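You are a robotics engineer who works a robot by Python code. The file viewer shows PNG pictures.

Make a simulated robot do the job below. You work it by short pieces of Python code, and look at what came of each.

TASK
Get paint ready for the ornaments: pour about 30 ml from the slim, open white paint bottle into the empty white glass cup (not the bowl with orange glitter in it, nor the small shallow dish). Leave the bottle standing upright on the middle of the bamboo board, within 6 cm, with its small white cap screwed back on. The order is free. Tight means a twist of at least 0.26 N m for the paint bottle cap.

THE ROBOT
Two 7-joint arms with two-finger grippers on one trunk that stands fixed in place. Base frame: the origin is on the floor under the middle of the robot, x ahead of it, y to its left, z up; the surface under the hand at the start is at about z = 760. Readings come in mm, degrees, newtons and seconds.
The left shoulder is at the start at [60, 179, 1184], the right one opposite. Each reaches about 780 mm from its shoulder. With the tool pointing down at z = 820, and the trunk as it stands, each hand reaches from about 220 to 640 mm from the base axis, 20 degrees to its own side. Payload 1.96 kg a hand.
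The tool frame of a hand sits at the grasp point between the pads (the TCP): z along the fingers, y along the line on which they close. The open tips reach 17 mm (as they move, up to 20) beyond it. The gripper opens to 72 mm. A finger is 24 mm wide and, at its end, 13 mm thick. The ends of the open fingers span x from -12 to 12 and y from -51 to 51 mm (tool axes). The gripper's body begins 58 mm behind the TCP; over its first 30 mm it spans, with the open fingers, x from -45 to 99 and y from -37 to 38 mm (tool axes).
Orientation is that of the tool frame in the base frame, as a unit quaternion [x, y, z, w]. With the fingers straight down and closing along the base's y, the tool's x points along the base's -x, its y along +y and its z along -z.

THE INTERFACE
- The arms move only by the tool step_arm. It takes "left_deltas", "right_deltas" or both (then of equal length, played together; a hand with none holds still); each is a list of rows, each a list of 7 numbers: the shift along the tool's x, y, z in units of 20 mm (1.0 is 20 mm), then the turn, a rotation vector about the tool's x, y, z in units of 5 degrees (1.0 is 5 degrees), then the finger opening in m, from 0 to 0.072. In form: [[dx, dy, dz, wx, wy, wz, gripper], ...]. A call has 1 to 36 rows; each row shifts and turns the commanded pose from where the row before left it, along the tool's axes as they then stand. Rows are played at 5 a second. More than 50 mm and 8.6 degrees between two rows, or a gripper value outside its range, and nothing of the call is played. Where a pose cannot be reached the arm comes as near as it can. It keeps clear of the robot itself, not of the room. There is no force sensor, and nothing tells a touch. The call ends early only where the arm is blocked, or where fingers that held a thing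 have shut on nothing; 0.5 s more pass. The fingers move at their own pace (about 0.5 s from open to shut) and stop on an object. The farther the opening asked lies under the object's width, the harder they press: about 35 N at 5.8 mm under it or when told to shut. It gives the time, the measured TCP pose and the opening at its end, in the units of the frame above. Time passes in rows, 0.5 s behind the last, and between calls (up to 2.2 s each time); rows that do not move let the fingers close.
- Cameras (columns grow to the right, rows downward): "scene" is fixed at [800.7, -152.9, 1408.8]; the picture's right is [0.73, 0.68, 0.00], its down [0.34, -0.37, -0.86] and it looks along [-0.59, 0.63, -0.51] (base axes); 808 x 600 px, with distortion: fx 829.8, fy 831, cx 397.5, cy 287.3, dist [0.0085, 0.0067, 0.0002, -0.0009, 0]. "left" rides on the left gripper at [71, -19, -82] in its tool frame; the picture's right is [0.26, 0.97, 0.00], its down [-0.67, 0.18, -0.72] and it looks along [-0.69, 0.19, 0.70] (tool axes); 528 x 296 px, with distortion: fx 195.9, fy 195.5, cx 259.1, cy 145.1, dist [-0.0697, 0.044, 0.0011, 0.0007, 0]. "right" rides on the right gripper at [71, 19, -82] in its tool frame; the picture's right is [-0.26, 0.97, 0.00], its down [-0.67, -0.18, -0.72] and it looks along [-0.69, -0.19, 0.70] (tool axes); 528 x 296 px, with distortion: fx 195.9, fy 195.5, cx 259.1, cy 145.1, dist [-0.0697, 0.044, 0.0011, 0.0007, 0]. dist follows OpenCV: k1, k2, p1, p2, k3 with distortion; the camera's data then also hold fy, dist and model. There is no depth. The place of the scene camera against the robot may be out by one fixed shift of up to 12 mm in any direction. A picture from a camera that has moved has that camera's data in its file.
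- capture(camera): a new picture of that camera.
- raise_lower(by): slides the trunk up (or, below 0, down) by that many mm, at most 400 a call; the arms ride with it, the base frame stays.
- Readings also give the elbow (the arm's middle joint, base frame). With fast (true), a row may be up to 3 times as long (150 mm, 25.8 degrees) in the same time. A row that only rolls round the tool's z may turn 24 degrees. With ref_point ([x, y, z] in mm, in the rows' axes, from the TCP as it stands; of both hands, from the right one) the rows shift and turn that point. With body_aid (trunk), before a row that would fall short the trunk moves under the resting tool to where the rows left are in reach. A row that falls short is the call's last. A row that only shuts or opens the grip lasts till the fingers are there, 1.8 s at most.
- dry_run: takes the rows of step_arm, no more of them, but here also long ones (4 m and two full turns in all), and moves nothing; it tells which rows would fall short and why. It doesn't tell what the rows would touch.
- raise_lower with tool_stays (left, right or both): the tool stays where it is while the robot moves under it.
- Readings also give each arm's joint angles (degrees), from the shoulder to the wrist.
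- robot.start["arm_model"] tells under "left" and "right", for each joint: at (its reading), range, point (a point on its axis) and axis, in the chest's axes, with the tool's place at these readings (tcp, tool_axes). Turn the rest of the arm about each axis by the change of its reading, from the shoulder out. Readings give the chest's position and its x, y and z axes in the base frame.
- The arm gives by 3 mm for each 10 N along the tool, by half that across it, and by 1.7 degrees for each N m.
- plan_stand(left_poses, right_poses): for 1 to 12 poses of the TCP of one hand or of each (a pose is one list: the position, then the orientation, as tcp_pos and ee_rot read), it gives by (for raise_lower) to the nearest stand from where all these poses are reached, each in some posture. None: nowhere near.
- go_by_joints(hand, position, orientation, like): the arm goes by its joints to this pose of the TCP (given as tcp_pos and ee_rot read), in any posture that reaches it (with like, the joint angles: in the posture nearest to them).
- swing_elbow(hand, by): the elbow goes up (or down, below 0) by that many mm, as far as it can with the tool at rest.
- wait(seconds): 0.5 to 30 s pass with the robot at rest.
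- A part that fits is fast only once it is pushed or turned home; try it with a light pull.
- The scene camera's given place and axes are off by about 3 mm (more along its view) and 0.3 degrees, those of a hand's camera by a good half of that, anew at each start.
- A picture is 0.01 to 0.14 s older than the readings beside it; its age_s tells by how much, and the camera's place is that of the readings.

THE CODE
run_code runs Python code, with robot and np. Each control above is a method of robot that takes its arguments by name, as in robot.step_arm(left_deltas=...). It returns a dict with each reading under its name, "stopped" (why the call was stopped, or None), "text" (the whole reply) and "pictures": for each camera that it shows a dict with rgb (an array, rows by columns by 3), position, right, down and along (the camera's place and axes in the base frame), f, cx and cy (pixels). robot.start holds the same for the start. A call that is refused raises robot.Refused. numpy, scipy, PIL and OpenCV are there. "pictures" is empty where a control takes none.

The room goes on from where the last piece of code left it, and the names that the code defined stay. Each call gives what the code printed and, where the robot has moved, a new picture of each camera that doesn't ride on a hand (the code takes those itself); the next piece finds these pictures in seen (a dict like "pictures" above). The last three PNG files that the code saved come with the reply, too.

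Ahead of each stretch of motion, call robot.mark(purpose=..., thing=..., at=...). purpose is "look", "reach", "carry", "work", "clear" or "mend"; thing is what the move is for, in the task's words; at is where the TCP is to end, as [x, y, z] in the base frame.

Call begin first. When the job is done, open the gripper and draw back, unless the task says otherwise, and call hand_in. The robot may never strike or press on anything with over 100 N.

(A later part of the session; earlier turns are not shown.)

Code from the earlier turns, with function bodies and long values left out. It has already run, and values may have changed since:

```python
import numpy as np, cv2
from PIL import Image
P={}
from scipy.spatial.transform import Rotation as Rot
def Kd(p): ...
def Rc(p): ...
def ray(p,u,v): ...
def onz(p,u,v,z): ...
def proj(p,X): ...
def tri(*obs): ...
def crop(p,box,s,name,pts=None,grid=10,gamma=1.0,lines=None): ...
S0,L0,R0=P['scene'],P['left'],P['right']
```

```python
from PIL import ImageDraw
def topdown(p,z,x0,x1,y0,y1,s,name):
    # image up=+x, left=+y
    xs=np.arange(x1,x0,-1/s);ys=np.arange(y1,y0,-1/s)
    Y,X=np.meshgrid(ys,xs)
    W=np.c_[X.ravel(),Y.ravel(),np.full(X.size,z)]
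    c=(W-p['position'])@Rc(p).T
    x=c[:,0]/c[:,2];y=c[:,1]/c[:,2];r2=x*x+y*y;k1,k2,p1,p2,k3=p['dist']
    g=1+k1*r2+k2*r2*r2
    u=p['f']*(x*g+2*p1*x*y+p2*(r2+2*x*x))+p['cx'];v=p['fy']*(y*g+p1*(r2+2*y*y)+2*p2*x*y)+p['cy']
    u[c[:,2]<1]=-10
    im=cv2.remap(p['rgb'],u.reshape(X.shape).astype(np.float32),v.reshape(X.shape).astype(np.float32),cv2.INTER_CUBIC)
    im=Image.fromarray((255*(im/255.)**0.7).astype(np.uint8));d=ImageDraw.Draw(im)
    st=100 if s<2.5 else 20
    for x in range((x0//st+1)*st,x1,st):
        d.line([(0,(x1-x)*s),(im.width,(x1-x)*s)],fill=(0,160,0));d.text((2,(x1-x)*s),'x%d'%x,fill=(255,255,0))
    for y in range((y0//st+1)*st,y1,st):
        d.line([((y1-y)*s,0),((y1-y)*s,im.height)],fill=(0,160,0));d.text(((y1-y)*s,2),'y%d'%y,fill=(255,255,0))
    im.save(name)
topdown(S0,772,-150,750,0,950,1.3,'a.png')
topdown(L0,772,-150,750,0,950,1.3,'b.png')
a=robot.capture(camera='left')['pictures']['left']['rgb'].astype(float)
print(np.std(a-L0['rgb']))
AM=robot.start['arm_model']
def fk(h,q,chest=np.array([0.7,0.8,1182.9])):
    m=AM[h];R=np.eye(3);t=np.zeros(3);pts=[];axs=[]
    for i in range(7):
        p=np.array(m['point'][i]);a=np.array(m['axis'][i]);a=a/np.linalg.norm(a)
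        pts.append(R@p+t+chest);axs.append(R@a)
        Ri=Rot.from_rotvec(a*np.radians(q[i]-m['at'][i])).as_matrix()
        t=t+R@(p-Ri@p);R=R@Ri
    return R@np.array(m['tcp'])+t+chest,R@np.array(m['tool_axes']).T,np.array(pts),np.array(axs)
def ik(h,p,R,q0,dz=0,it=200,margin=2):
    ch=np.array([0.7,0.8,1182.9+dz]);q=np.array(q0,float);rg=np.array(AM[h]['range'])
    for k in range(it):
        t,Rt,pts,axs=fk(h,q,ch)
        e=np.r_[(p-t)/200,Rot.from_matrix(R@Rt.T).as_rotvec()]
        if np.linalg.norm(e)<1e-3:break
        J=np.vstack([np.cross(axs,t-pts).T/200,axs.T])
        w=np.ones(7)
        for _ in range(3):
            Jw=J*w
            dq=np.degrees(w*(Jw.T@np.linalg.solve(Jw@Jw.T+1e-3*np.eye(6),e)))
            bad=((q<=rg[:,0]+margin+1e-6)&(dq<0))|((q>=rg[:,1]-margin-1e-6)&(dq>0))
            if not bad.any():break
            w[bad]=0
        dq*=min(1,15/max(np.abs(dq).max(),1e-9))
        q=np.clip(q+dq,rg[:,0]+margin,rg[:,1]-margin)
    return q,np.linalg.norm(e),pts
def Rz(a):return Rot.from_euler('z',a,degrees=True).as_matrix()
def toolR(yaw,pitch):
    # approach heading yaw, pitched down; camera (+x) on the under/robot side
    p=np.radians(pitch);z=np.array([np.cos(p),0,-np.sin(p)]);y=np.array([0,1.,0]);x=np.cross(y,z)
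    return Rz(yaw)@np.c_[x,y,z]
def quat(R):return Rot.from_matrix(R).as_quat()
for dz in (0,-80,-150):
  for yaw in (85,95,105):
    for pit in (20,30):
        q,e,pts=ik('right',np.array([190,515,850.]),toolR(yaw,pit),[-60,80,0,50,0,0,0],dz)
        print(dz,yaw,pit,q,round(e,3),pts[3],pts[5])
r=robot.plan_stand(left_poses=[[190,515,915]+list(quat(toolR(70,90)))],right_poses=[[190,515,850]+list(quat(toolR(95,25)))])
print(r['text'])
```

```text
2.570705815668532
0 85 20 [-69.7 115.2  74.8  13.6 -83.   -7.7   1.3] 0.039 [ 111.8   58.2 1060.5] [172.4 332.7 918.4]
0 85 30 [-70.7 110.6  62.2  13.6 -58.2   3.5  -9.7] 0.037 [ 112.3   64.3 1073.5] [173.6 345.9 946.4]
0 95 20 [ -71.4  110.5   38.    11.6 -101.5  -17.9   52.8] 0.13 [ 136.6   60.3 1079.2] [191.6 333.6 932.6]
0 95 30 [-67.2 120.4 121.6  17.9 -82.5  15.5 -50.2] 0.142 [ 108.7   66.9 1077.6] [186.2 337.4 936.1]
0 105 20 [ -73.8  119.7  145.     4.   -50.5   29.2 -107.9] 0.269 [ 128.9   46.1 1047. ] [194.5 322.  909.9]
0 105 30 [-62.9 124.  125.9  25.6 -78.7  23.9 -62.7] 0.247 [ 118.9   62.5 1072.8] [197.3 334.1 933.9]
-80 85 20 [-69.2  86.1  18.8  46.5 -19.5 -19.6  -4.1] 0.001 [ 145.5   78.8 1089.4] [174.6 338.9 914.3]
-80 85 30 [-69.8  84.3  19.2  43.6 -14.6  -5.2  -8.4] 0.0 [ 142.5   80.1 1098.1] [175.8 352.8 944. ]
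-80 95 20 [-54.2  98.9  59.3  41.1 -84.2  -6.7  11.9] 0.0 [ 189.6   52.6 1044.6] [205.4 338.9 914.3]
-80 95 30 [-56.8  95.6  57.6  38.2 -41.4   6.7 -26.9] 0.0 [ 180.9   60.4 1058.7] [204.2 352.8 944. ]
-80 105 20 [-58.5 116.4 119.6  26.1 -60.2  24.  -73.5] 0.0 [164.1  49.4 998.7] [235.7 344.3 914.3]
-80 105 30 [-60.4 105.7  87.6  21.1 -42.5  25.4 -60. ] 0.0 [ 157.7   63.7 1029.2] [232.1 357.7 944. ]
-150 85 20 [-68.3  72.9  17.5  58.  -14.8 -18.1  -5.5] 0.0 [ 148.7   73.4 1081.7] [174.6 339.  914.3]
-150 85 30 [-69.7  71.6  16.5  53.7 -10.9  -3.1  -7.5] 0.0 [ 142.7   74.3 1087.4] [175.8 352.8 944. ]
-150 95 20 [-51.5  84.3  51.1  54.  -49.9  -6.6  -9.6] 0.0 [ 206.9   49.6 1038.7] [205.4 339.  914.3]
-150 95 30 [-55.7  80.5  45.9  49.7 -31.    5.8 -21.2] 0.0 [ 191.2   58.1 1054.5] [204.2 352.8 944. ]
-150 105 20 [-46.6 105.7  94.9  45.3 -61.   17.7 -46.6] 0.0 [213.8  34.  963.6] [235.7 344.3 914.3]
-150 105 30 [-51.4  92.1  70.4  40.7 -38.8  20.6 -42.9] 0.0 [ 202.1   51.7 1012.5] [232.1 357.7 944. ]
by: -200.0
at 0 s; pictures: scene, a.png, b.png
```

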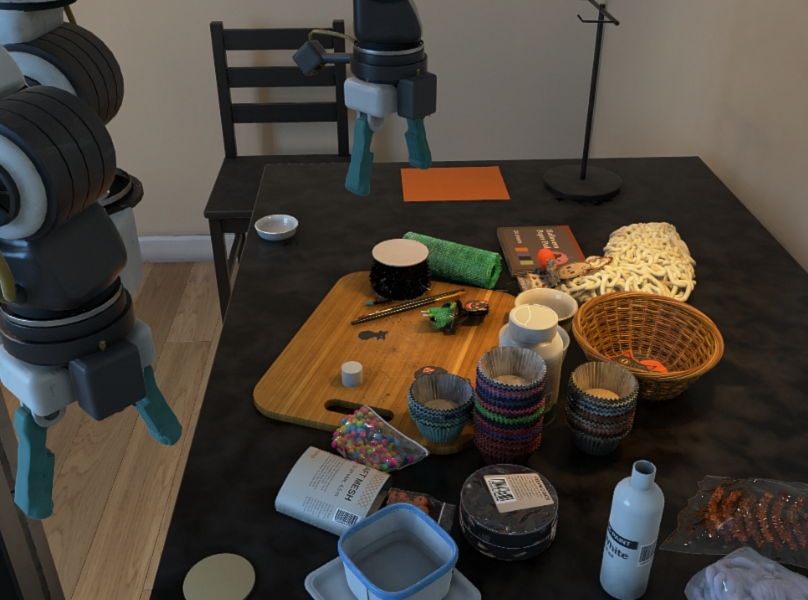

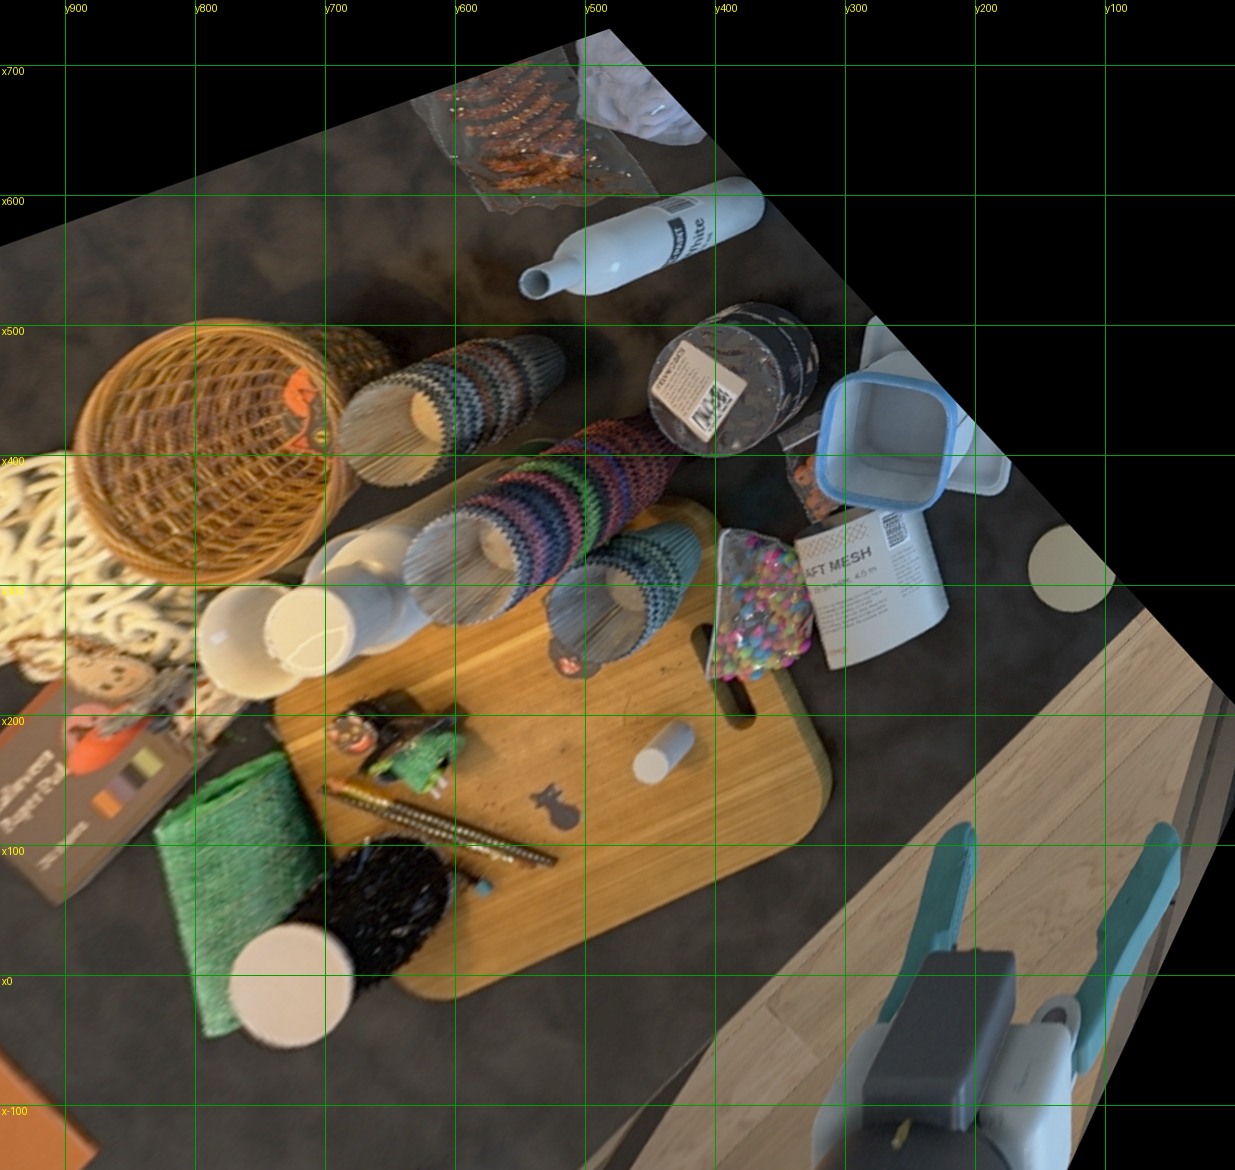

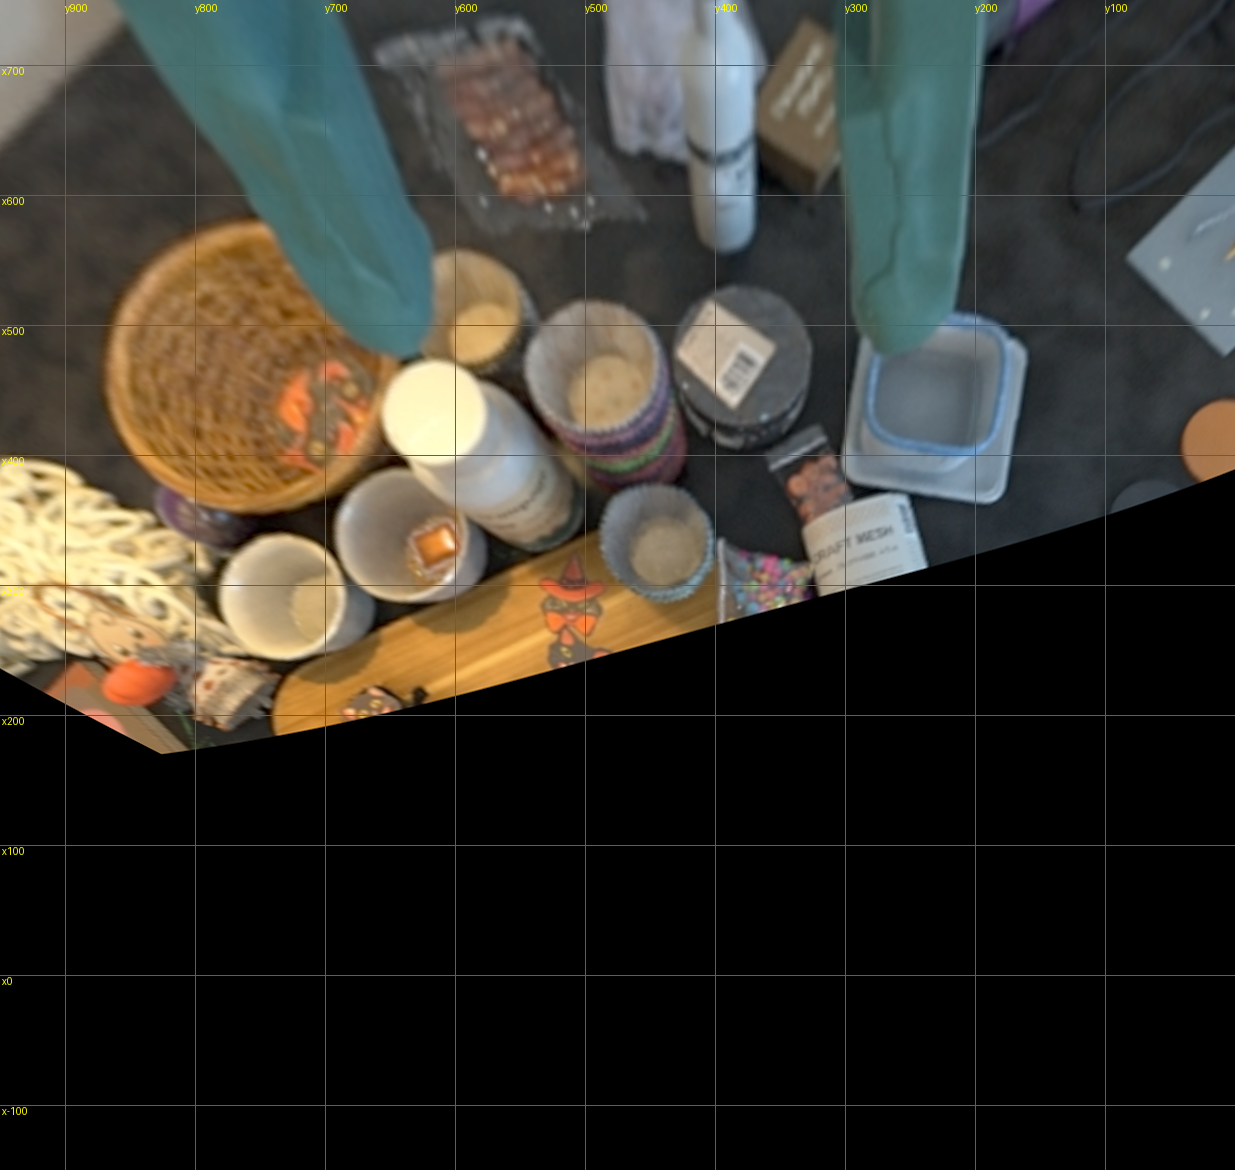

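```python
def cap(c,n=6):
    ps=[robot.capture(camera=c)['pictures'][c] for _ in range(n)]
    p=dict(ps[0]);p['rgbf']=np.mean([q['rgb'].astype(float) for q in ps],0);p['rgb']=np.round(p['rgbf']).astype(np.uint8);return p
import time;t0=time.time()
S0=cap('scene'); L0=cap('left'); R0=cap('right'); print(time.time()-t0)
def circ(c,r,n=60,ax=None):
    a=np.linspace(0,2*np.pi,n);c=np.array(c,float)
    if ax is None: e1,e2=np.array([1.,0,0]),np.array([0,1.,0])
    else:
        ax=np.array(ax,float);ax/=np.linalg.norm(ax);e1=np.cross(ax,[0.3,0.9,0.1]);e1/=np.linalg.norm(e1);e2=np.cross(ax,e1)
    return c+r*(np.outer(np.cos(a),e1)+np.outer(np.sin(a),e2))
prof=[(0,20.5),(2,22),(112,22),(118,20.5),(124,15),(128,9.3),(146,9.3)]
def bl(p,b,prof): return [proj(p,circ([b[0],b[1],b[2]+h],r)) for h,r in prof]
b=[589,392.5,760]
crop(S0,(570,440,710,600),7,'a.png',lines=bl(S0,b,prof))
crop(L0,(205,110,260,175),16,'b.png',lines=bl(L0,b,prof))
crop(R0,(440,25,528,110),12,'c.png',lines=bl(R0,b,prof))
```

```text
7.980534076690674
at 0 s; pictures: a.png, b.png, c.png
```

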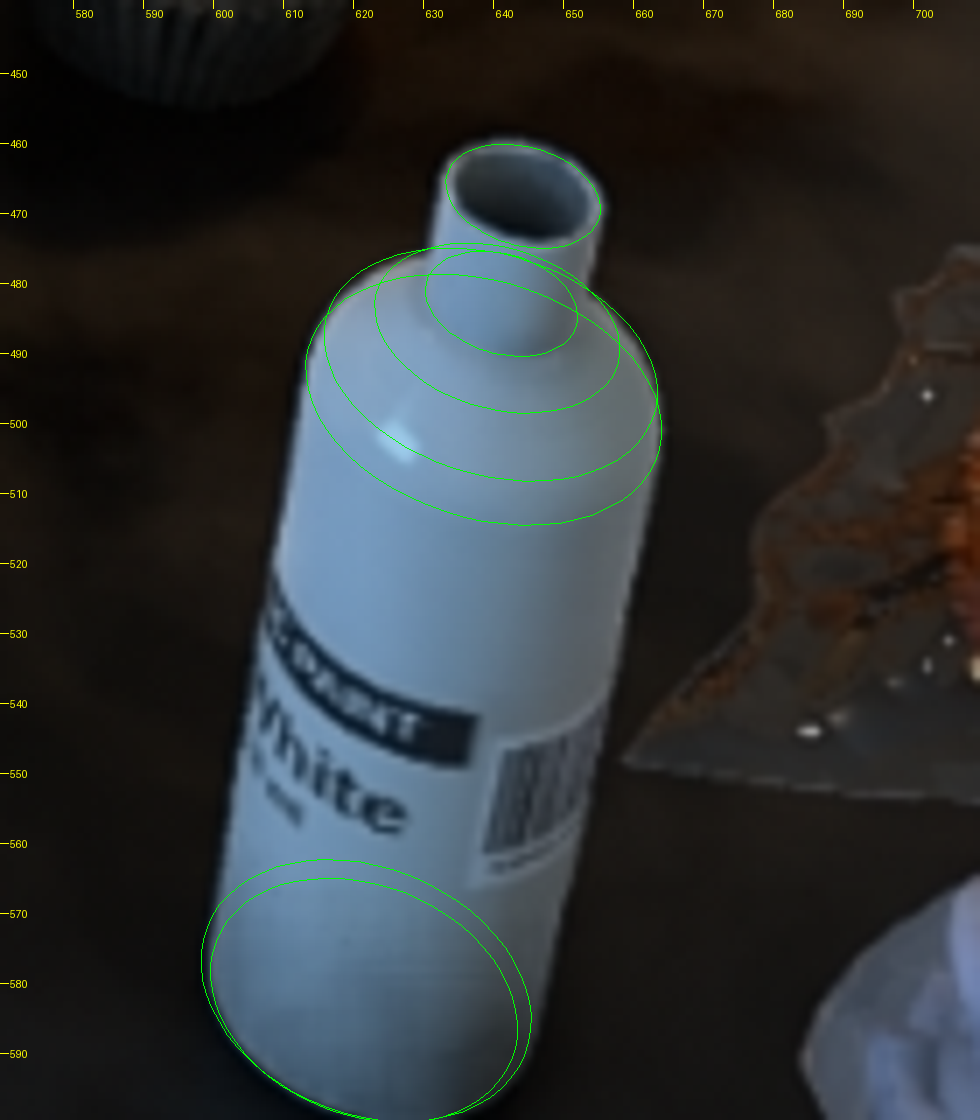

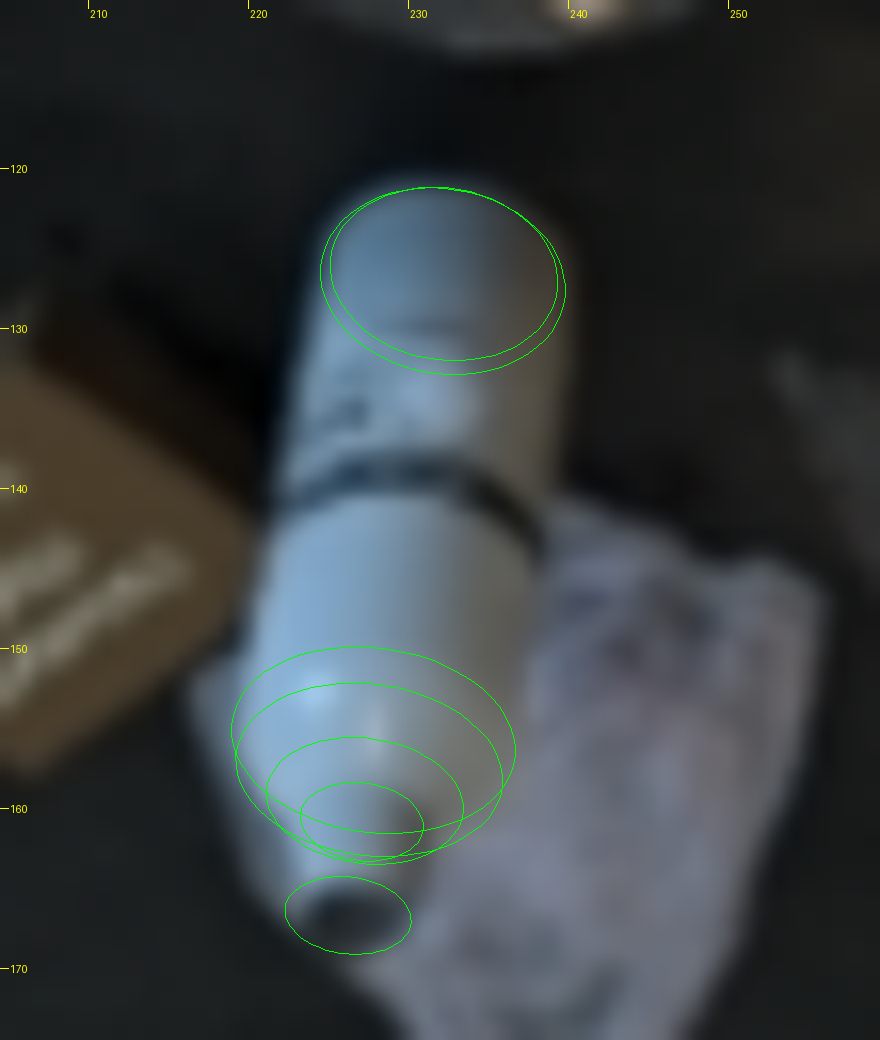

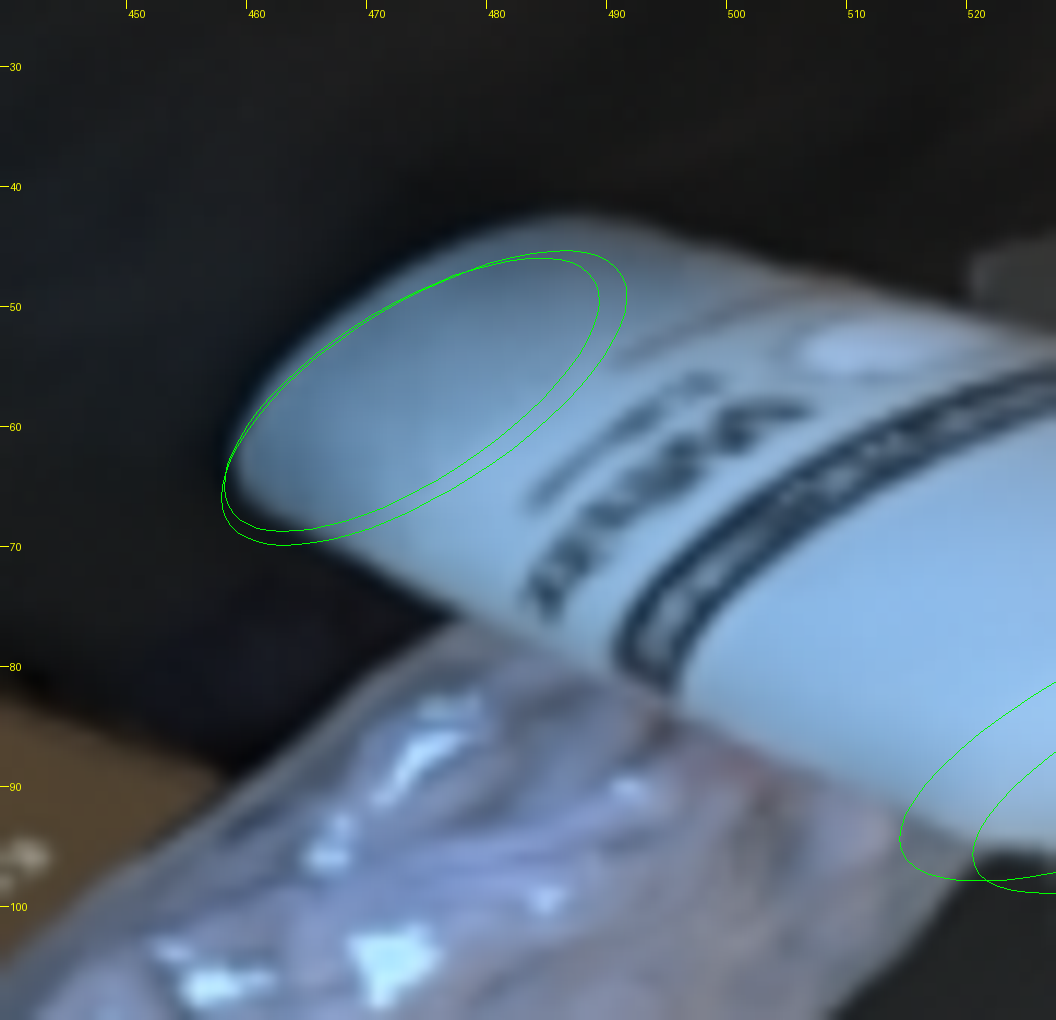

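```python
c=[282.5,709.6]
cups=[(0,36),(6,30),(40,43)]
crop(S0,(500,275,600,360),10,'a.png',lines=[proj(S0,circ([*c,760+h],r)) for h,r in cups],gamma=0.8)
crop(L0,(375,25,450,95),14,'b.png',lines=[proj(L0,circ([*c,760+h],r)) for h,r in cups])
crop(L0,(375,25,450,95),14,'c.png')
# board edges in scene picture
for uv in [(260,378),(330,290),(280,417),(325,425),(440,281),(495,290)]: print(uv,onz(S0,*uv,772))
for uv in [(305,53),(380,42)]: print(uv,onz(L0,*uv,772))
print(tri((S0,441,393),(L0,279,42)), tri((S0,604,381),(L0,308,122.5)),tri((S0,398,551),(L0,171,69)))
```

```text
(260, 378) [ 92.8 353.9 772. ]
(330, 290) [ -2.  564.9 772. ]
(280, 417) [170.9 320.9 772. ]
(325, 425) [221.1 347.4 772. ]
(440, 281) [101.8 697.7 772. ]
(495, 290) [179.9 733.3 772. ]
(305, 53) [337.5 503.7 772. ]
(380, 42) [275.5 641.1 772. ]
(array([319.8, 437.5, 819.1]), [np.float64(1.9678274879925233), np.float64(1.9678274879925346)]) (array([460.2, 555.4, 842.4]), [np.float64(1.6533687431563777), np.float64(1.6533687431562614)]) (array([431.1, 243.1, 804.3]), [np.float64(2.7424918833726273), np.float64(2.7424918833726712)])
at 0 s; pictures: a.png, b.png, c.png
```

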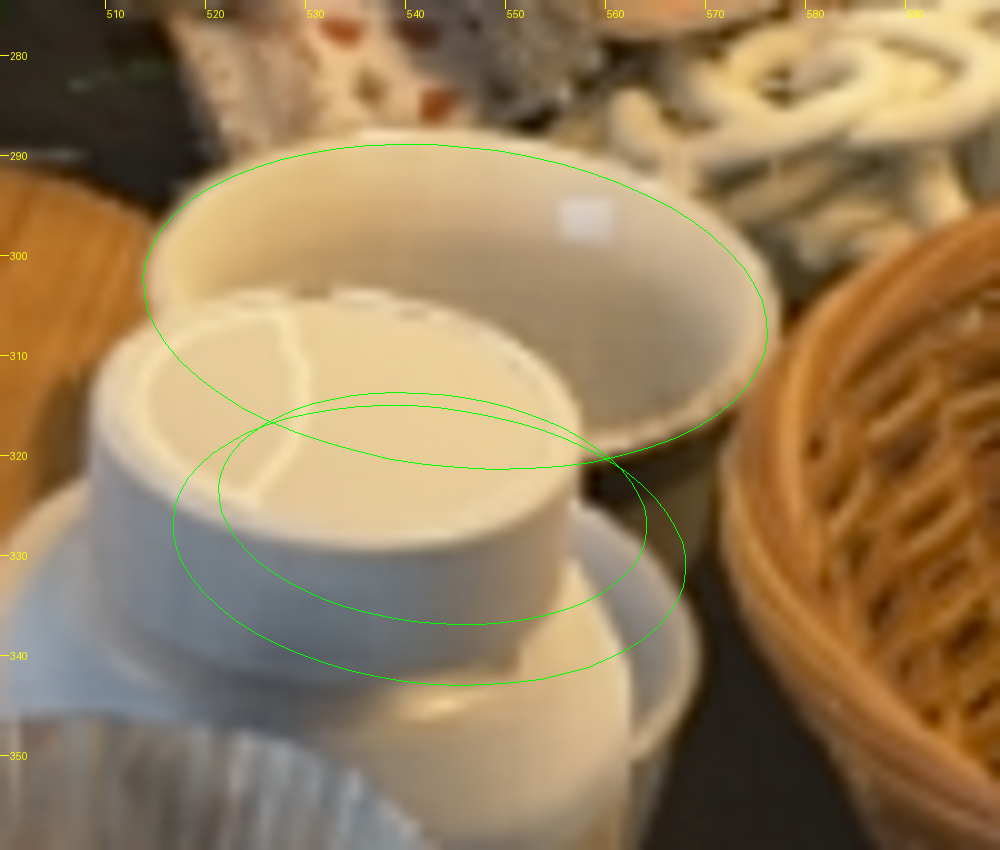

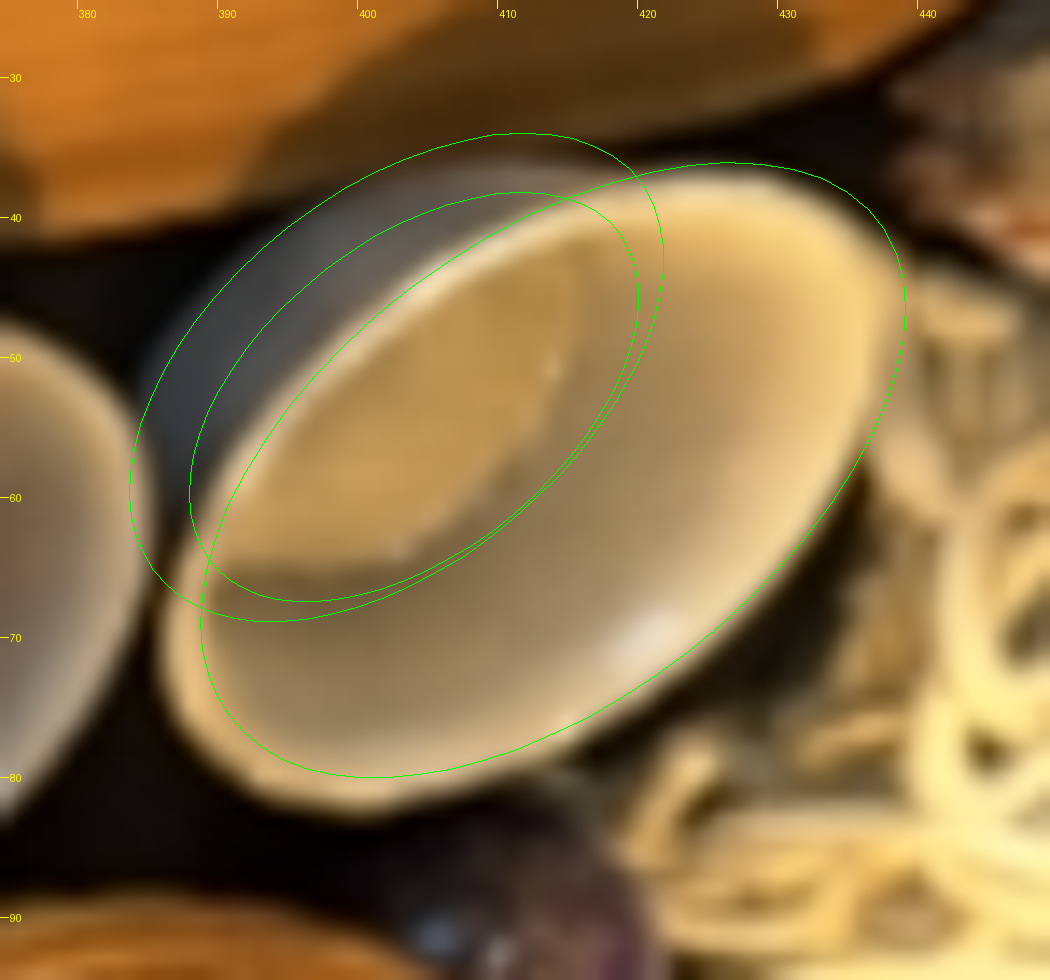

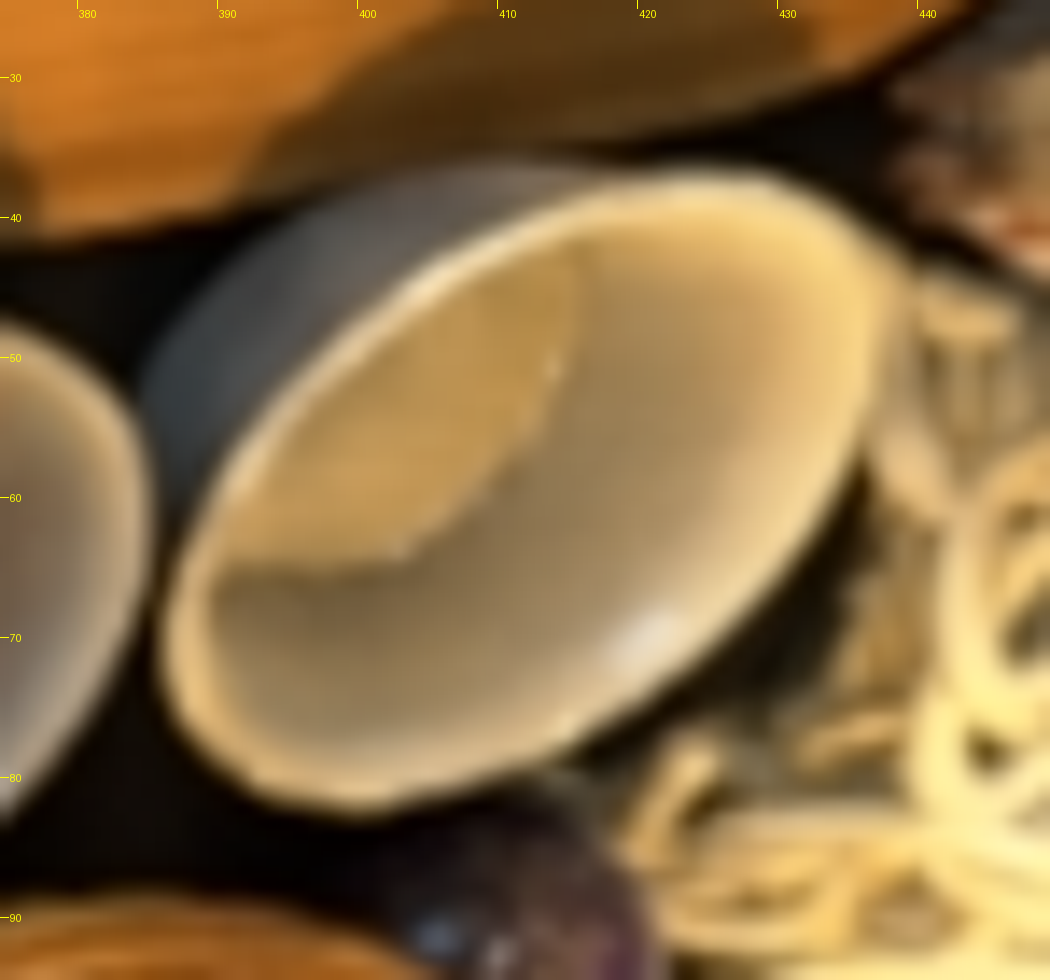

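```python
CUP=np.array([285,708,803.])
def brad(h): return np.interp(h,[0,2,110,117,123,128,146],[20.5,22,22,20.2,15,9.6,9.6],left=-1,right=-1)
def pourpose(th,hg,psi,phi,tilt,lip):
    # bottle frame: x = approach heading, z = axis. psi: heading of tipping; hand heading = psi+90-phi
    yaw=psi+90-phi
    ax=Rz(psi)@np.array([0,1.,0]);T=Rot.from_rotvec(ax*np.radians(tilt)).as_matrix()
    lipb=Rz(psi)@np.array([8.3,0,146-hg])
    return lip-T@lipb,T@toolR(yaw,th),T[:,2]
def handcam(h,p,R):
    ref=L0 if h=='left' else R0
    Rs=Rot.from_quat(robot.start[h+'_ee_rot']).as_matrix();ps=np.array(robot.start[h+'_tcp_pos'])
    q={k:ref[k] for k in('f','fy','cx','cy','dist')}
    q['position']=p+R@Rs.T@(ref['position']-ps)
    for k in('right','down','along'):q[k]=R@Rs.T@ref[k]
    return q
def visible(p,R,axis,hg,X):
    cam=handcam('left',p,R);o=cam['position'];s=np.linspace(0.02,0.98,120)[:,None,None]
    W=o+(X-o)*s;T=(W-p)@R
    x,y,z=T[...,0],T[...,1],T[...,2]
    blk=((x>-45)&(x<22)&(abs(y)<38)&(z<-58))|((abs(x)<13)&(abs(y)>21)&(abs(y)<41)&(z<20))
    h=(W-p)@axis;r=np.linalg.norm(W-p-h[...,None]*axis,axis=-1)
    blk|=r<brad(h+hg)
    rc=np.linalg.norm(W[...,:2]-CUP[:2],axis=-1);blk|=(W[...,2]<CUP[2])&(rc>41)
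    uv=proj(cam,X);ok=(uv[:,0]>3)&(uv[:,0]<525)&(uv[:,1]>3)&(uv[:,1]<293)
    return ok&~blk.any(0),cam
for th,hg in((30,90),(30,75),(40,85),(40,70),(20,95)):
  for phi in (15,30,45,60):
    for psi in (0,20,40):
        out=[];q=np.array([65,40,0,90,0,0,0.]);qs=[]
        for tilt in (0,30,60,80,90,105):
            lip=CUP+np.array([0,0,30+max(0,80-tilt)*1.8])-Rz(psi)@np.array([10,0,0])
            p,R,ax=pourpose(th,hg,psi,phi,tilt,lip)
            q,e,pts=ik('left',p,R,q,-100);qs.append(e)
            if tilt==90:
                X=circ([*CUP[:2],775],34,37)[:-1];v,cam=visible(p,R,ax,hg,X)
                X2=circ([*CUP[:2],776],34.3,37)[:-1];tg=proj(cam,np.roll(X,1,0))-proj(cam,np.roll(X,-1,0));tg/=np.linalg.norm(tg,axis=1)[:,None]
                d=proj(cam,X2)-proj(cam,X);sens=abs(d[:,0]*tg[:,1]-d[:,1]*tg[:,0])
                st,_=visible(p,R,ax,hg,np.array([lip+ax*4-[0,0,k] for k in range(0,60,6)]))
                out=[''.join('#' if k else '.' for k in v),round(sens[v].max(),2) if v.any() else 0,''.join('#' if k else '.' for k in st),cam['position'].round(),q.round()]
        print(th,hg,phi,psi,round(max(qs),2),*out)
```

```text
30 90 15 0 0.0 .................................... 0 .......... [197. 600. 852.] [  8. 122. -88.  80.  45.  31. -16.]
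30 90 15 20 0.19 .................................... 0 .......... [240. 577. 852.] [ 16. 105. -72.  64.   7.  53.  10.]
30 90 15 40 0.65 .................................... 0 .......... [287. 569. 852.] [ 11.  95. -66.  66.   3.  53.  15.]
30 90 30 0 0.0 .................................... 0 ...#...... [197. 607. 880.] [ 12. 102. -74.  80.  33.  27. -29.]
30 90 30 20 0.22 .................................... 0 ...#...... [237. 583. 880.] [ 20.  95. -66.  65.   9.  53.  -5.]
30 90 30 40 0.73 .................................... 0 ...#...... [283. 574. 880.] [ 20.  79. -50.  67. -11.  53.  13.]
30 90 45 0 0.0 .......####......................... 0.97 ..###..... [197. 620. 904.] [ 30.  75. -45.  76. -18.  32. -15.]
30 90 45 20 0.34 .........####....................... 0.97 ..###..... [233. 595. 904.] [ 31.  80. -47.  64.  -7.  53. -10.]
30 90 45 40 0.91 ...........####..................... 0.97 ..###..... [274. 584. 904.] [ 21.  76. -55.  66.   7.  53.  -5.]
30 90 60 0 0.07 ...####............................. 0.92 ..#####... [197. 639. 925.] [ 58.  65.  -5.  67. -49.  52. -18.]
30 90 60 20 0.52 .....####........................... 0.92 ..#####... [226. 614. 925.] [ 38.  70. -35.  64. -10.  53. -22.]
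30 90 60 40 1.06 .......####......................... 0.92 ..#####... [262. 599. 925.] [ 34.  63. -36.  67.  -7.  53.  -7.]
30 75 15 0 0.0 .................................... 0 .......... [182. 600. 852.] [  7. 123. -88.  82.  49.  29. -19.]
30 75 15 20 0.13 .................................... 0 .......... [225. 572. 852.] [ 14. 109. -78.  67.  16.  53.   5.]
30 75 15 40 0.72 .................................... 0 .......... [276. 560. 852.] [ 13.  89. -58.  69. -10.  53.  22.]
30 75 30 0 0.0 .................................... 0 .......... [182. 607. 880.] [ 12. 102. -74.  83.  36.  25. -32.]
30 75 30 20 0.15 .................................... 0 .......... [223. 578. 880.] [ 17. 100. -73.  70.  22.  51. -12.]
30 75 30 40 0.65 .................................... 0 .......... [272. 564. 880.] [ 16.  85. -59.  70.   3.  53.   6.]
30 75 45 0 0.0 .......##........................... 0.96 .......... [182. 620. 904.] [ 29.  75. -47.  79. -15.  29. -18.]
30 75 45 20 0.25 .........##......................... 0.96 .......... [219. 590. 904.] [ 26.  85. -58.  67.   9.  52. -19.]
30 75 45 40 0.88 ...........##....................... 0.96 .......... [263. 575. 904.] [ 21.  76. -56.  69.   8.  53.  -6.]
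30 75 60 0 0.01 .....#.............................. 0.89 .....##... [182. 639. 925.] [ 60.  64.  -4.  70. -52.  50. -17.]
30 75 60 20 0.5 .......#............................ 0.89 .....##... [212. 608. 925.] [ 38.  70. -37.  66.  -8.  53. -23.]
30 75 60 40 1.03 .........#.......................... 0.89 .....##... [251. 590. 925.] [ 33.  63. -37.  69.  -7.  53.  -7.]
40 85 15 0 0.0 .................................... 0 .......... [211. 598. 853.] [ 15. 109. -76.  69.   9.  41.   6.]
40 85 15 20 0.47 .................................... 0 .......... [253. 580. 853.] [ 17.  96. -63.  63.  -7.  53.  16.]
40 85 15 40 1.07 .................................... 0 .......... [299. 577. 853.] [  7.  92. -68.  66.   7.  53.  13.]
40 85 30 0 0.0 .................................... 0 .......... [211. 605. 881.] [ 20.  94. -64.  70.  -1.  40.  -6.]
40 85 30 20 0.5 .................................... 0 .......... [251. 586. 881.] [ 22.  87. -55.  64.  -9.  53.   4.]
40 85 30 40 0.81 .................................... 0 .......... [295. 582. 881.] [ 21.  77. -48.  70. -13.  53.  14.]
40 85 45 0 0.07 ........###......................... 1.0 .......... [211. 619. 906.] [ 40.  75. -30.  66. -38.  50.  -5.]
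40 85 45 20 0.56 ..........###....................... 1.0 .......... [246. 599. 906.] [ 23.  86. -62.  64.  11.  53. -18.]
40 85 45 40 0.99 ............###..................... 1.0 .......... [286. 592. 906.] [ 19.  78. -60.  69.  12.  53.  -8.]
40 85 60 0 0.28 .................................... 0 ......#... [211. 638. 927.] [ 37.  79. -43.  59.  -7.  53. -35.]
40 85 60 20 0.49 .................................... 0 ......#... [240. 617. 927.] [ 37.  71. -36.  67. -14.  53. -18.]
40 85 60 40 1.35 .................................... 0 ......#... [273. 607. 927.] [ 29.  60. -38.  68.  -9.  53.  -6.]
40 70 15 0 0.0 .................................... 0 .......... [196. 598. 853.] [ 14. 110. -77.  72.  12.  39.   5.]
40 70 15 20 0.4 .................................... 0 .......... [239. 575. 853.] [ 17.  97. -64.  66.  -5.  53.  16.]
40 70 15 40 1.05 .................................... 0 .......... [288. 567. 853.] [  6.  92. -69.  69.   8.  53.  13.]
40 70 30 0 0.0 .................................... 0 .......... [196. 605. 881.] [ 20.  95. -66.  73.   3.  37.  -8.]
40 70 30 20 0.46 .................................... 0 .......... [237. 581. 881.] [ 22.  87. -56.  66.  -8.  53.   4.]
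40 70 30 40 0.93 .................................... 0 .......... [283. 572. 881.] [ 18.  76. -50.  71. -12.  53.  14.]
40 70 45 0 0.01 ..........##........................ 0.95 .......... [196. 619. 906.] [ 38.  74. -34.  69. -35.  47.  -6.]
40 70 45 20 0.56 ............##...................... 0.95 .......... [232. 594. 906.] [ 27.  79. -50.  66.  -6.  53. -10.]
40 70 45 40 1.18 ..............##.................... 0.95 .......... [275. 582. 906.] [ 16.  75. -59.  70.   9.  53.  -6.]
40 70 60 0 0.21 .................................... 0 .......... [196. 638. 927.] [ 37.  80. -46.  60.  -4.  53. -38.]
40 70 60 20 0.59 .................................... 0 .......... [225. 612. 927.] [ 36.  70. -38.  68. -12.  53. -20.]
40 70 60 40 1.28 .................................... 0 .......... [262. 598. 927.] [ 22.  67. -54.  71.  10.  53. -17.]
20 95 15 0 0.0 .................................... 0 .##....... [184. 605. 851.] [  21.   83.  -47.   88.   97.  -29. -109.]
20 95 15 20 0.0 .................................... 0 .##....... [225. 577. 851.] [  33.   78.  -29.   74.  115.  -55. -133.]
20 95 15 40 0.32 .................................... 0 .##....... [274. 565. 851.] [ 17.  91. -56.  69. -14.  53.  24.]
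20 95 30 0 0.0 .................................... 0 .###...... [184. 611. 877.] [  9. 104. -76.  88.  68.  18. -61.]
20 95 30 20 0.0 .................................... 0 .###...... [223. 583. 877.] [ 11. 108. -83.  76.  46.  44. -26.]
20 95 30 40 0.0 .................................... 0 .###...... [270. 569. 877.] [  45.   78.  -12.   55.  130.  -75. -153.]
20 95 45 0 0.0 .......##........................... 0.95 .####..... [184. 624. 901.] [ 26.  74. -51.  84.   3.  17. -33.]
20 95 45 20 0.07 .........##......................... 0.95 .####..... [219. 594. 901.] [ 21.  86. -63.  74.  24.  42. -29.]
20 95 45 40 0.43 ...........##....................... 0.95 .####..... [262. 579. 901.] [ 32.  72. -38.  68. -13.  53.   5.]
20 95 60 0 0.0 ..###............................... 0.9 ..#####... [184. 642. 920.] [  30.   75.  -54.   75. -150.  -35.  115.]
20 95 60 20 0.25 ....###............................. 0.9 ..#####... [213. 612. 920.] [ 45.  67. -25.  67. -17.  50. -19.]
20 95 60 40 0.47 ......###........................... 0.9 ..#####... [250. 593. 920.] [ 32.  72. -47.  68.  13.  53. -18.]
at 0 s; pictures: none, as the robot has not moved
```

```python
for th,hg in((25,100),(30,100),(35,95),(45,90),(30,85)):
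  for lh in (25,40,55):
   for phi in (0,15,25,35,45,55,70):
        psi=-20
        lip=CUP+np.array([0,0,lh])-Rz(psi)@np.array([3,0,0])
        p,R,ax=pourpose(th,hg,psi,phi,88,lip)
        X=circ([*CUP[:2],775],34,37)[:-1];v,cam=visible(p,R,ax,hg,X)
        st,_=visible(p,R,ax,hg,np.array([lip+ax*4-[0,0,k] for k in range(0,60,6)]))
        if v.sum()>3: print(th,hg,lh,phi,''.join('#' if k else '.' for k in v),''.join('#' if k else '.' for k in st),proj(cam,X[v]).mean(0))
```

```text
25 100 25 55 .####............................... ..####.... [216.4 177. ]
25 100 25 70 ##................................## ...####### [217.9 186.5]
25 100 55 0 #########..........................# ###....... [107.6 181. ]
25 100 55 15 ############....................#### .##....... [132.  167.2]
25 100 55 25 ..........###.................#####. .##....... [132.7 166.4]
25 100 55 35 .............#...............####... .###...... [134.2 169.4]
30 100 25 45 ....####............................ .###...... [213.  169.5]
30 100 25 55 .#####.............................. ..####.... [216.9 182.9]
30 100 25 70 ##................................## ...####### [216.4 195.1]
30 100 40 70 ###................................# ...####### [218.  184.9]
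30 100 55 0 #########..........................# ###....... [102.5 187.9]
30 100 55 15 ############....................#### ###....... [128.3 174.6]
30 100 55 25 ..........####................#####. .##....... [131.3 167.9]
30 100 55 35 .............................####... .###...... [120.7 191.4]
35 95 25 45 ....####............................ .####..... [210.6 182.2]
35 95 25 55 .#####.............................. ..####.... [214.5 196. ]
35 95 40 55 ...####............................. ..####.... [212.5 181.7]
35 95 40 70 ###................................# ...####### [215.6 198.4]
35 95 55 0 ##########.........................# .......... [ 97.2 197.7]
35 95 55 15 #############...................#### .......... [124.1 185.2]
35 95 55 25 ...........###.................####. ..#....... [127.5 181.6]
35 95 55 35 ..............#..............###.... ..##...... [124.5 185.9]
35 95 55 70 ####................................ ...####### [216.7 188.8]
45 90 25 45 .....######......................... .......... [209.2 191.2]
45 90 40 55 ....#####........................... .......... [212.  195.8]
45 90 55 0 ###########........................# .......... [ 82.3 216.7]
45 90 55 15 ##....########..................#### .......... [110.5 203. ]
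45 90 55 25 ............###................####. .......... [114.1 203. ]
30 85 55 0 ########...........................# .......... [100.8 210.5]
30 85 55 15 .......####.....................#### .......... [121.8 194. ]
at 0 s; pictures: none, as the robot has not moved
```

```python
A=np.array([[92.8,353.9],[-2,564.9]]);B=np.array([[337.5,503.7],[275.5,641.1]]);C=np.array([[170.9,320.9],[221.1,347.4]]);D=np.array([[101.8,697.7],[179.9,733.3]])
u=(A[1]-A[0]);u/=np.linalg.norm(u);w=np.array([u[1],-u[0]])
BC=u*((C@u).mean()+(D@u).mean())/2+w*((A@w).mean()+(B@w).mean())/2
print(BC,(D@u).mean()-(C@u).mean(),(B@w).mean()-(A@w).mean())
for xy in ([175,525],[195,512]):
  for yaw in (85,95,105):
    for pit,z in ((20,850),(30,845),(10,860)):
        r=robot.plan_stand(right_poses=[xy+[z]+list(quat(toolR(yaw,pit)))])
        print(xy,yaw,pit,r['text'])
print(proj(S0,[[60,179,1184],[60,179,1084],[60,179,950],[0,0,800]]))
```

```text
[171.3 526.1] 370.455613839187 284.47628776610253
[175, 525] 85 20 by: -200.0
[175, 525] 85 30 by: -200.0
[175, 525] 85 10 by: -200.0
[175, 525] 95 20 by: -200.0
[175, 525] 95 30 by: None
[175, 525] 95 10 by: -200.0
[175, 525] 105 20 by: None
[175, 525] 105 30 by: None
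[175, 525] 105 10 by: -200.0
[195, 512] 85 20 by: -200.0
[195, 512] 85 30 by: -200.0
[195, 512] 85 10 by: -200.0
[195, 512] 95 20 by: -200.0
[195, 512] 95 30 by: -200.0
[195, 512] 95 10 by: -200.0
[195, 512] 105 20 by: None
[195, 512] 105 30 by: None
[195, 512] 105 10 by: None
[[ 47.8  83.1]
 [ 70.1 184.8]
 [ 95.6 302.5]
 [-64.  470. ]]
at 0 s; pictures: scene
```

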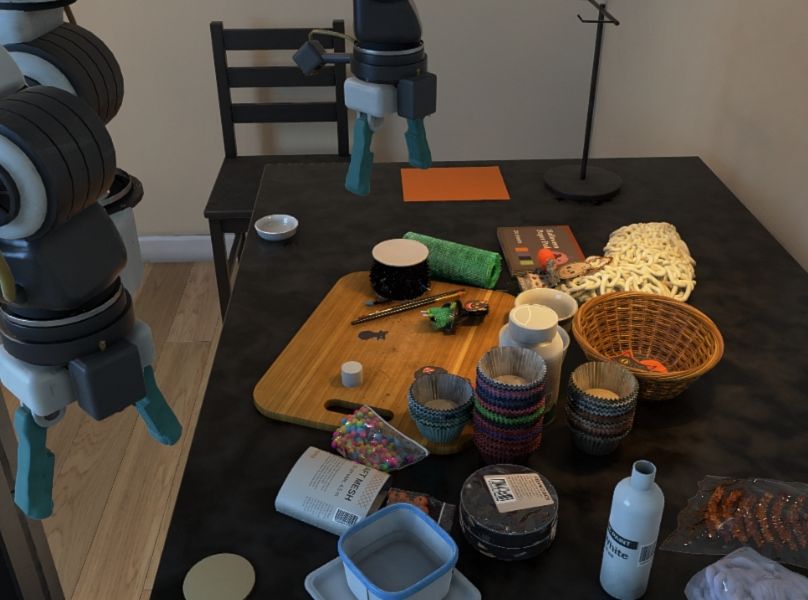

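```python
def ik_j3(h,p,R,q0,dz,j3):
    rg=AM[h]['range'];old=rg[2];rg[2]=[j3-2.001,j3+2.001]
    q0=np.array(q0,float);q0[2]=j3
    try: return ik(h,p,R,q0,dz)
    finally: rg[2]=old
def segd(a,b,c,d):
    s=np.linspace(0,1,40)[:,None];X=a+(b-a)*s;Y=c+(d-c)*s
    return np.linalg.norm(X[:,None]-Y[None],axis=2).min()
for dz in (-80,-100,-120,-140,-160):
    for z in (915,945):
        q,e,pts=ik('left',np.array([200,513,z]),toolR(67,90),[67,20,0,110,0,50,0],dz,margin=0);print('L',dz,z,q,round(e,3))
    for j3 in (30,60,80):
        q,e,pts=ik_j3('right',np.array([200,513,850.]),toolR(92,22),[-55,80,50,50,-50,0,0],dz,j3)
        sh=np.array([60,179,1184+dz])
        print('   R',j3,q,round(e,3),pts[3],round(min(segd(pts[3],pts[4],sh,sh-[0,0,100]),segd(pts[4],pts[5],sh,sh-[0,0,100]))))
    q,e,pts=ik('left',np.array([587.5,393,856]),toolR(22,30),[22,60,0,70,0,0,0],dz);print('   grasp',q,round(e,3),pts[3],pts[5])
```

```text
L -80 915 [ 67.2  25.5  -0.1 117.6  -0.   36.9  -0.2] 0.001
L -80 945 [ 67.2  21.   -0.1 117.3  -0.   41.8  -0.2] 0.0
   R 30 [-62.3  89.1  30.   42.8 -58.  -13.9  17.9] 0.001 [ 169.8   68.4 1078.1] 135
   R 60 [-53.3  98.1  60.   42.8 -45.2  -4.5 -26.5] 0.001 [ 193.8   51.2 1048.6] 157
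   R 80 [ -50.3  106.3   80.    42.7   45.9   -4.5 -138.9] 0.001 [ 197.9   40.8 1022.3] 163
   grasp [ 22.4  57.4   0.2  98.2  -0.3 -35.4  -0. ] 0.0 [ 286.8  271.4 1220.4] [436.5 332.  950. ]
L -100 915 [ 67.2  22.5  -0.1 117.5  -0.   40.2  -0.2] 0.0
L -100 945 [ 67.2  18.2  -0.1 116.7  -0.   45.1  -0.2] 0.0
   R 30 [-61.3  85.   30.   47.2 -54.2 -13.5  14.8] 0.0 [ 174.8   67.4 1077.2] 139
   R 60 [-51.4  95.   60.   47.1 -22.6  -4.6 -48.1] 0.001 [ 202.8   48.8 1043.1] 162
   R 80 [ -48.1  104.    80.    47.1   45.3   -7.1 -137.3] 0.0 [ 208.2   37.6 1012.5] 166
   grasp [ 22.4  53.8   0.2 100.1  -0.3 -33.8  -0. ] 0.0 [ 279.6  268.5 1215.6] [436.5 332.  950. ]
L -120 915 [ 67.2  19.6  -0.1 117.   -0.   43.5  -0.2] 0.0
L -120 945 [ 67.2  15.6  -0.1 115.9  -0.   48.5  -0.2] 0.0
   R 30 [-60.5  81.3  30.   50.7 -51.7 -12.9  13.2] 0.0 [ 178.    65.6 1074.8] 141
   R 60 [-50.   91.9  60.   50.7  -3.7  -5.1 -65.7] 0.001 [ 209.6   46.4 1037.5] 165
   R 80 [ -46.4  101.7   80.    50.7   46.9   -9.3 -137.6] 0.0 [ 216.3   35.1 1003.2] 168
   grasp [ 22.4  50.2   0.2 101.8  -0.3 -31.9  -0. ] 0.0 [ 271.6  265.3 1210. ] [436.5 332.  950. ]
L -140 915 [ 67.2  16.9  -0.1 116.4  -0.   46.8  -0.2] 0.0
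L -140 945 [ 67.2  13.2  -0.1 114.8  -0.   52.   -0.2] 0.0
   R 30 [-59.9  77.9  30.   53.5 -50.3 -12.1  12.8] 0.0 [ 180.    63.4 1071. ] 143
   R 60 [-48.9  88.9  60.   53.5  11.1  -5.6 -78.9] 0.0 [ 214.6   44.2 1031.6] 167
   R 80 [ -45.1   99.3   80.    53.5 -130.6   11.2   41.3] 0.0 [222.7  33.  994.2] 171
   grasp [ 22.4  46.8   0.2 103.1  -0.3 -29.9  -0. ] 0.0 [ 263.1  261.8 1203.4] [436.5 332.  950. ]
L -160 915 [ 67.2  14.4  -0.1 115.4  -0.   50.3  -0.2] 0.0
L -160 945 [ 67.1  10.9  -0.2 113.8  -0.   55.   -0.2] 0.006
   R 30 [-59.4  74.7  30.   55.8 -49.9 -11.1  13.5] 0.0 [ 180.9   60.7 1066.2] 143
   R 60 [-48.   86.   60.   55.8  23.3  -6.1 -89.4] 0.001 [ 218.2   42.  1025.3] 168
   R 80 [ -44.1   96.8   80.    55.8 -128.    12.9   40.5] 0.0 [227.8  31.4 985.7] 173
   grasp [ 22.4  43.5   0.3 104.3  -0.3 -27.6  -0. ] 0.0 [ 254.1  258.2 1196. ] [436.5 332.  950. ]
at 0 s; pictures: none, as the robot has not moved
```

```python
from scipy.spatial.transform import Slerp
from scipy.interpolate import CubicSpline,PchipInterpolator
LAST=robot.start
def pose(h,r=None):
    r=r or LAST; return np.array(r[h+'_tcp_pos'],float),Rot.from_quat(r[h+'_ee_rot']).as_matrix()
def show(r,hs=('left','right')):
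    print('t',r.get('t'),'stopped',r['stopped'],'chest',r.get('chest position'))
    for h in hs: print(h,r[h+'_tcp_pos'],r[h+'_ee_rot'],r[h+'_opening'],r[h+'_joint angles'],r[h+'_elbow'])
def torows(p0,R0_,seq):
    rows=[];p,R=p0,R0_
    for p1,R1,g in seq:
        rows.append([*map(float,R.T@(p1-p)/20),*map(float,np.degrees(Rot.from_matrix(R.T@R1).as_rotvec())/5),float(g)/1000]);p,R=p1,R1
    return rows
def ease(n):
    k=min(3,n/2);t=np.arange(n)+.5;v=np.minimum(1,np.minimum(t,n-t)/k);return np.cumsum(v)/v.sum()
def path(start,wps,g,vmm=28,vdeg=7,n=None,g0=None):
    ps=np.array([start[0]]+[np.array(w[0],float) for w in wps]);Rs=Rot.from_matrix([start[1]]+[w[1] for w in wps])
    d=[max(np.linalg.norm(ps[i+1]-ps[i])/vmm,np.degrees((Rs[i].inv()*Rs[i+1]).magnitude())/vdeg,1e-3) for i in range(len(wps))]
    s=np.r_[0,np.cumsum(d)];n=n or int(np.ceil(s[-1]+min(3,s[-1])))
    e=ease(n);u=np.minimum(e*s[-1],s[-1]);Pp=PchipInterpolator(s,ps)(u);RR=Slerp(s,Rs)(u).as_matrix()
    return [(Pp[i],RR[i],g) for i in range(n)]
CMD={}
def dry(**kw):
    r=robot.dry_run(**{h+'_deltas':torows(*CMD[h],s) for h,s in kw.items()});print(r['text']);return r
def go(**kw):
    global LAST
    r=robot.step_arm(**{h+'_deltas':torows(*CMD[h],s) for h,s in kw.items()});LAST=r
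    show(r,kw.keys())
    for h,s in kw.items():
        CMD[h]=(s[-1][0].copy(),s[-1][1].copy());p,R=pose(h)
        print(' err',p-CMD[h][0],np.degrees(Rot.from_matrix(R@CMD[h][1].T).as_rotvec()))
    if r['stopped']:print(r['text'])
    return r
BOT=np.array([587.5,393,760.]);HG=96
robot.mark(purpose='reach',thing='white paint bottle',at=[587.5,393,856])
LAST=robot.raise_lower(by=-140);show(LAST)
for h in('left','right'):CMD[h]=pose(h)
Rg=toolR(22,30);pg=BOT+[0,0,HG]
seq=path(CMD['left'],[([420,368,945],toolR(14,54)),(pg-62*Rg[:,2],Rg)],72)
print(len(seq));dry(left=seq)
```

```text
t 2.3 stopped None chest [1.1, 1.5, 1044.6]
left [285.8, 390.0, 969.9] [-0.001, 1.0, -0.001, -0.001] 72.0 [38.8, 0.0, -4.2, 125.8, 0.0, 54.4, -43.0] [83.4, 201.8, 1316.5]
right [402.1, 9.3, 927.9] [0.0, 1.0, -0.001, -0.001] 72.1 [-32.8, 19.9, -4.7, 109.1, 1.9, 51.2, 27.2] [164.1, -113.6, 1285.5]
14
every row is in reach
at 2 s; pictures: scene
```

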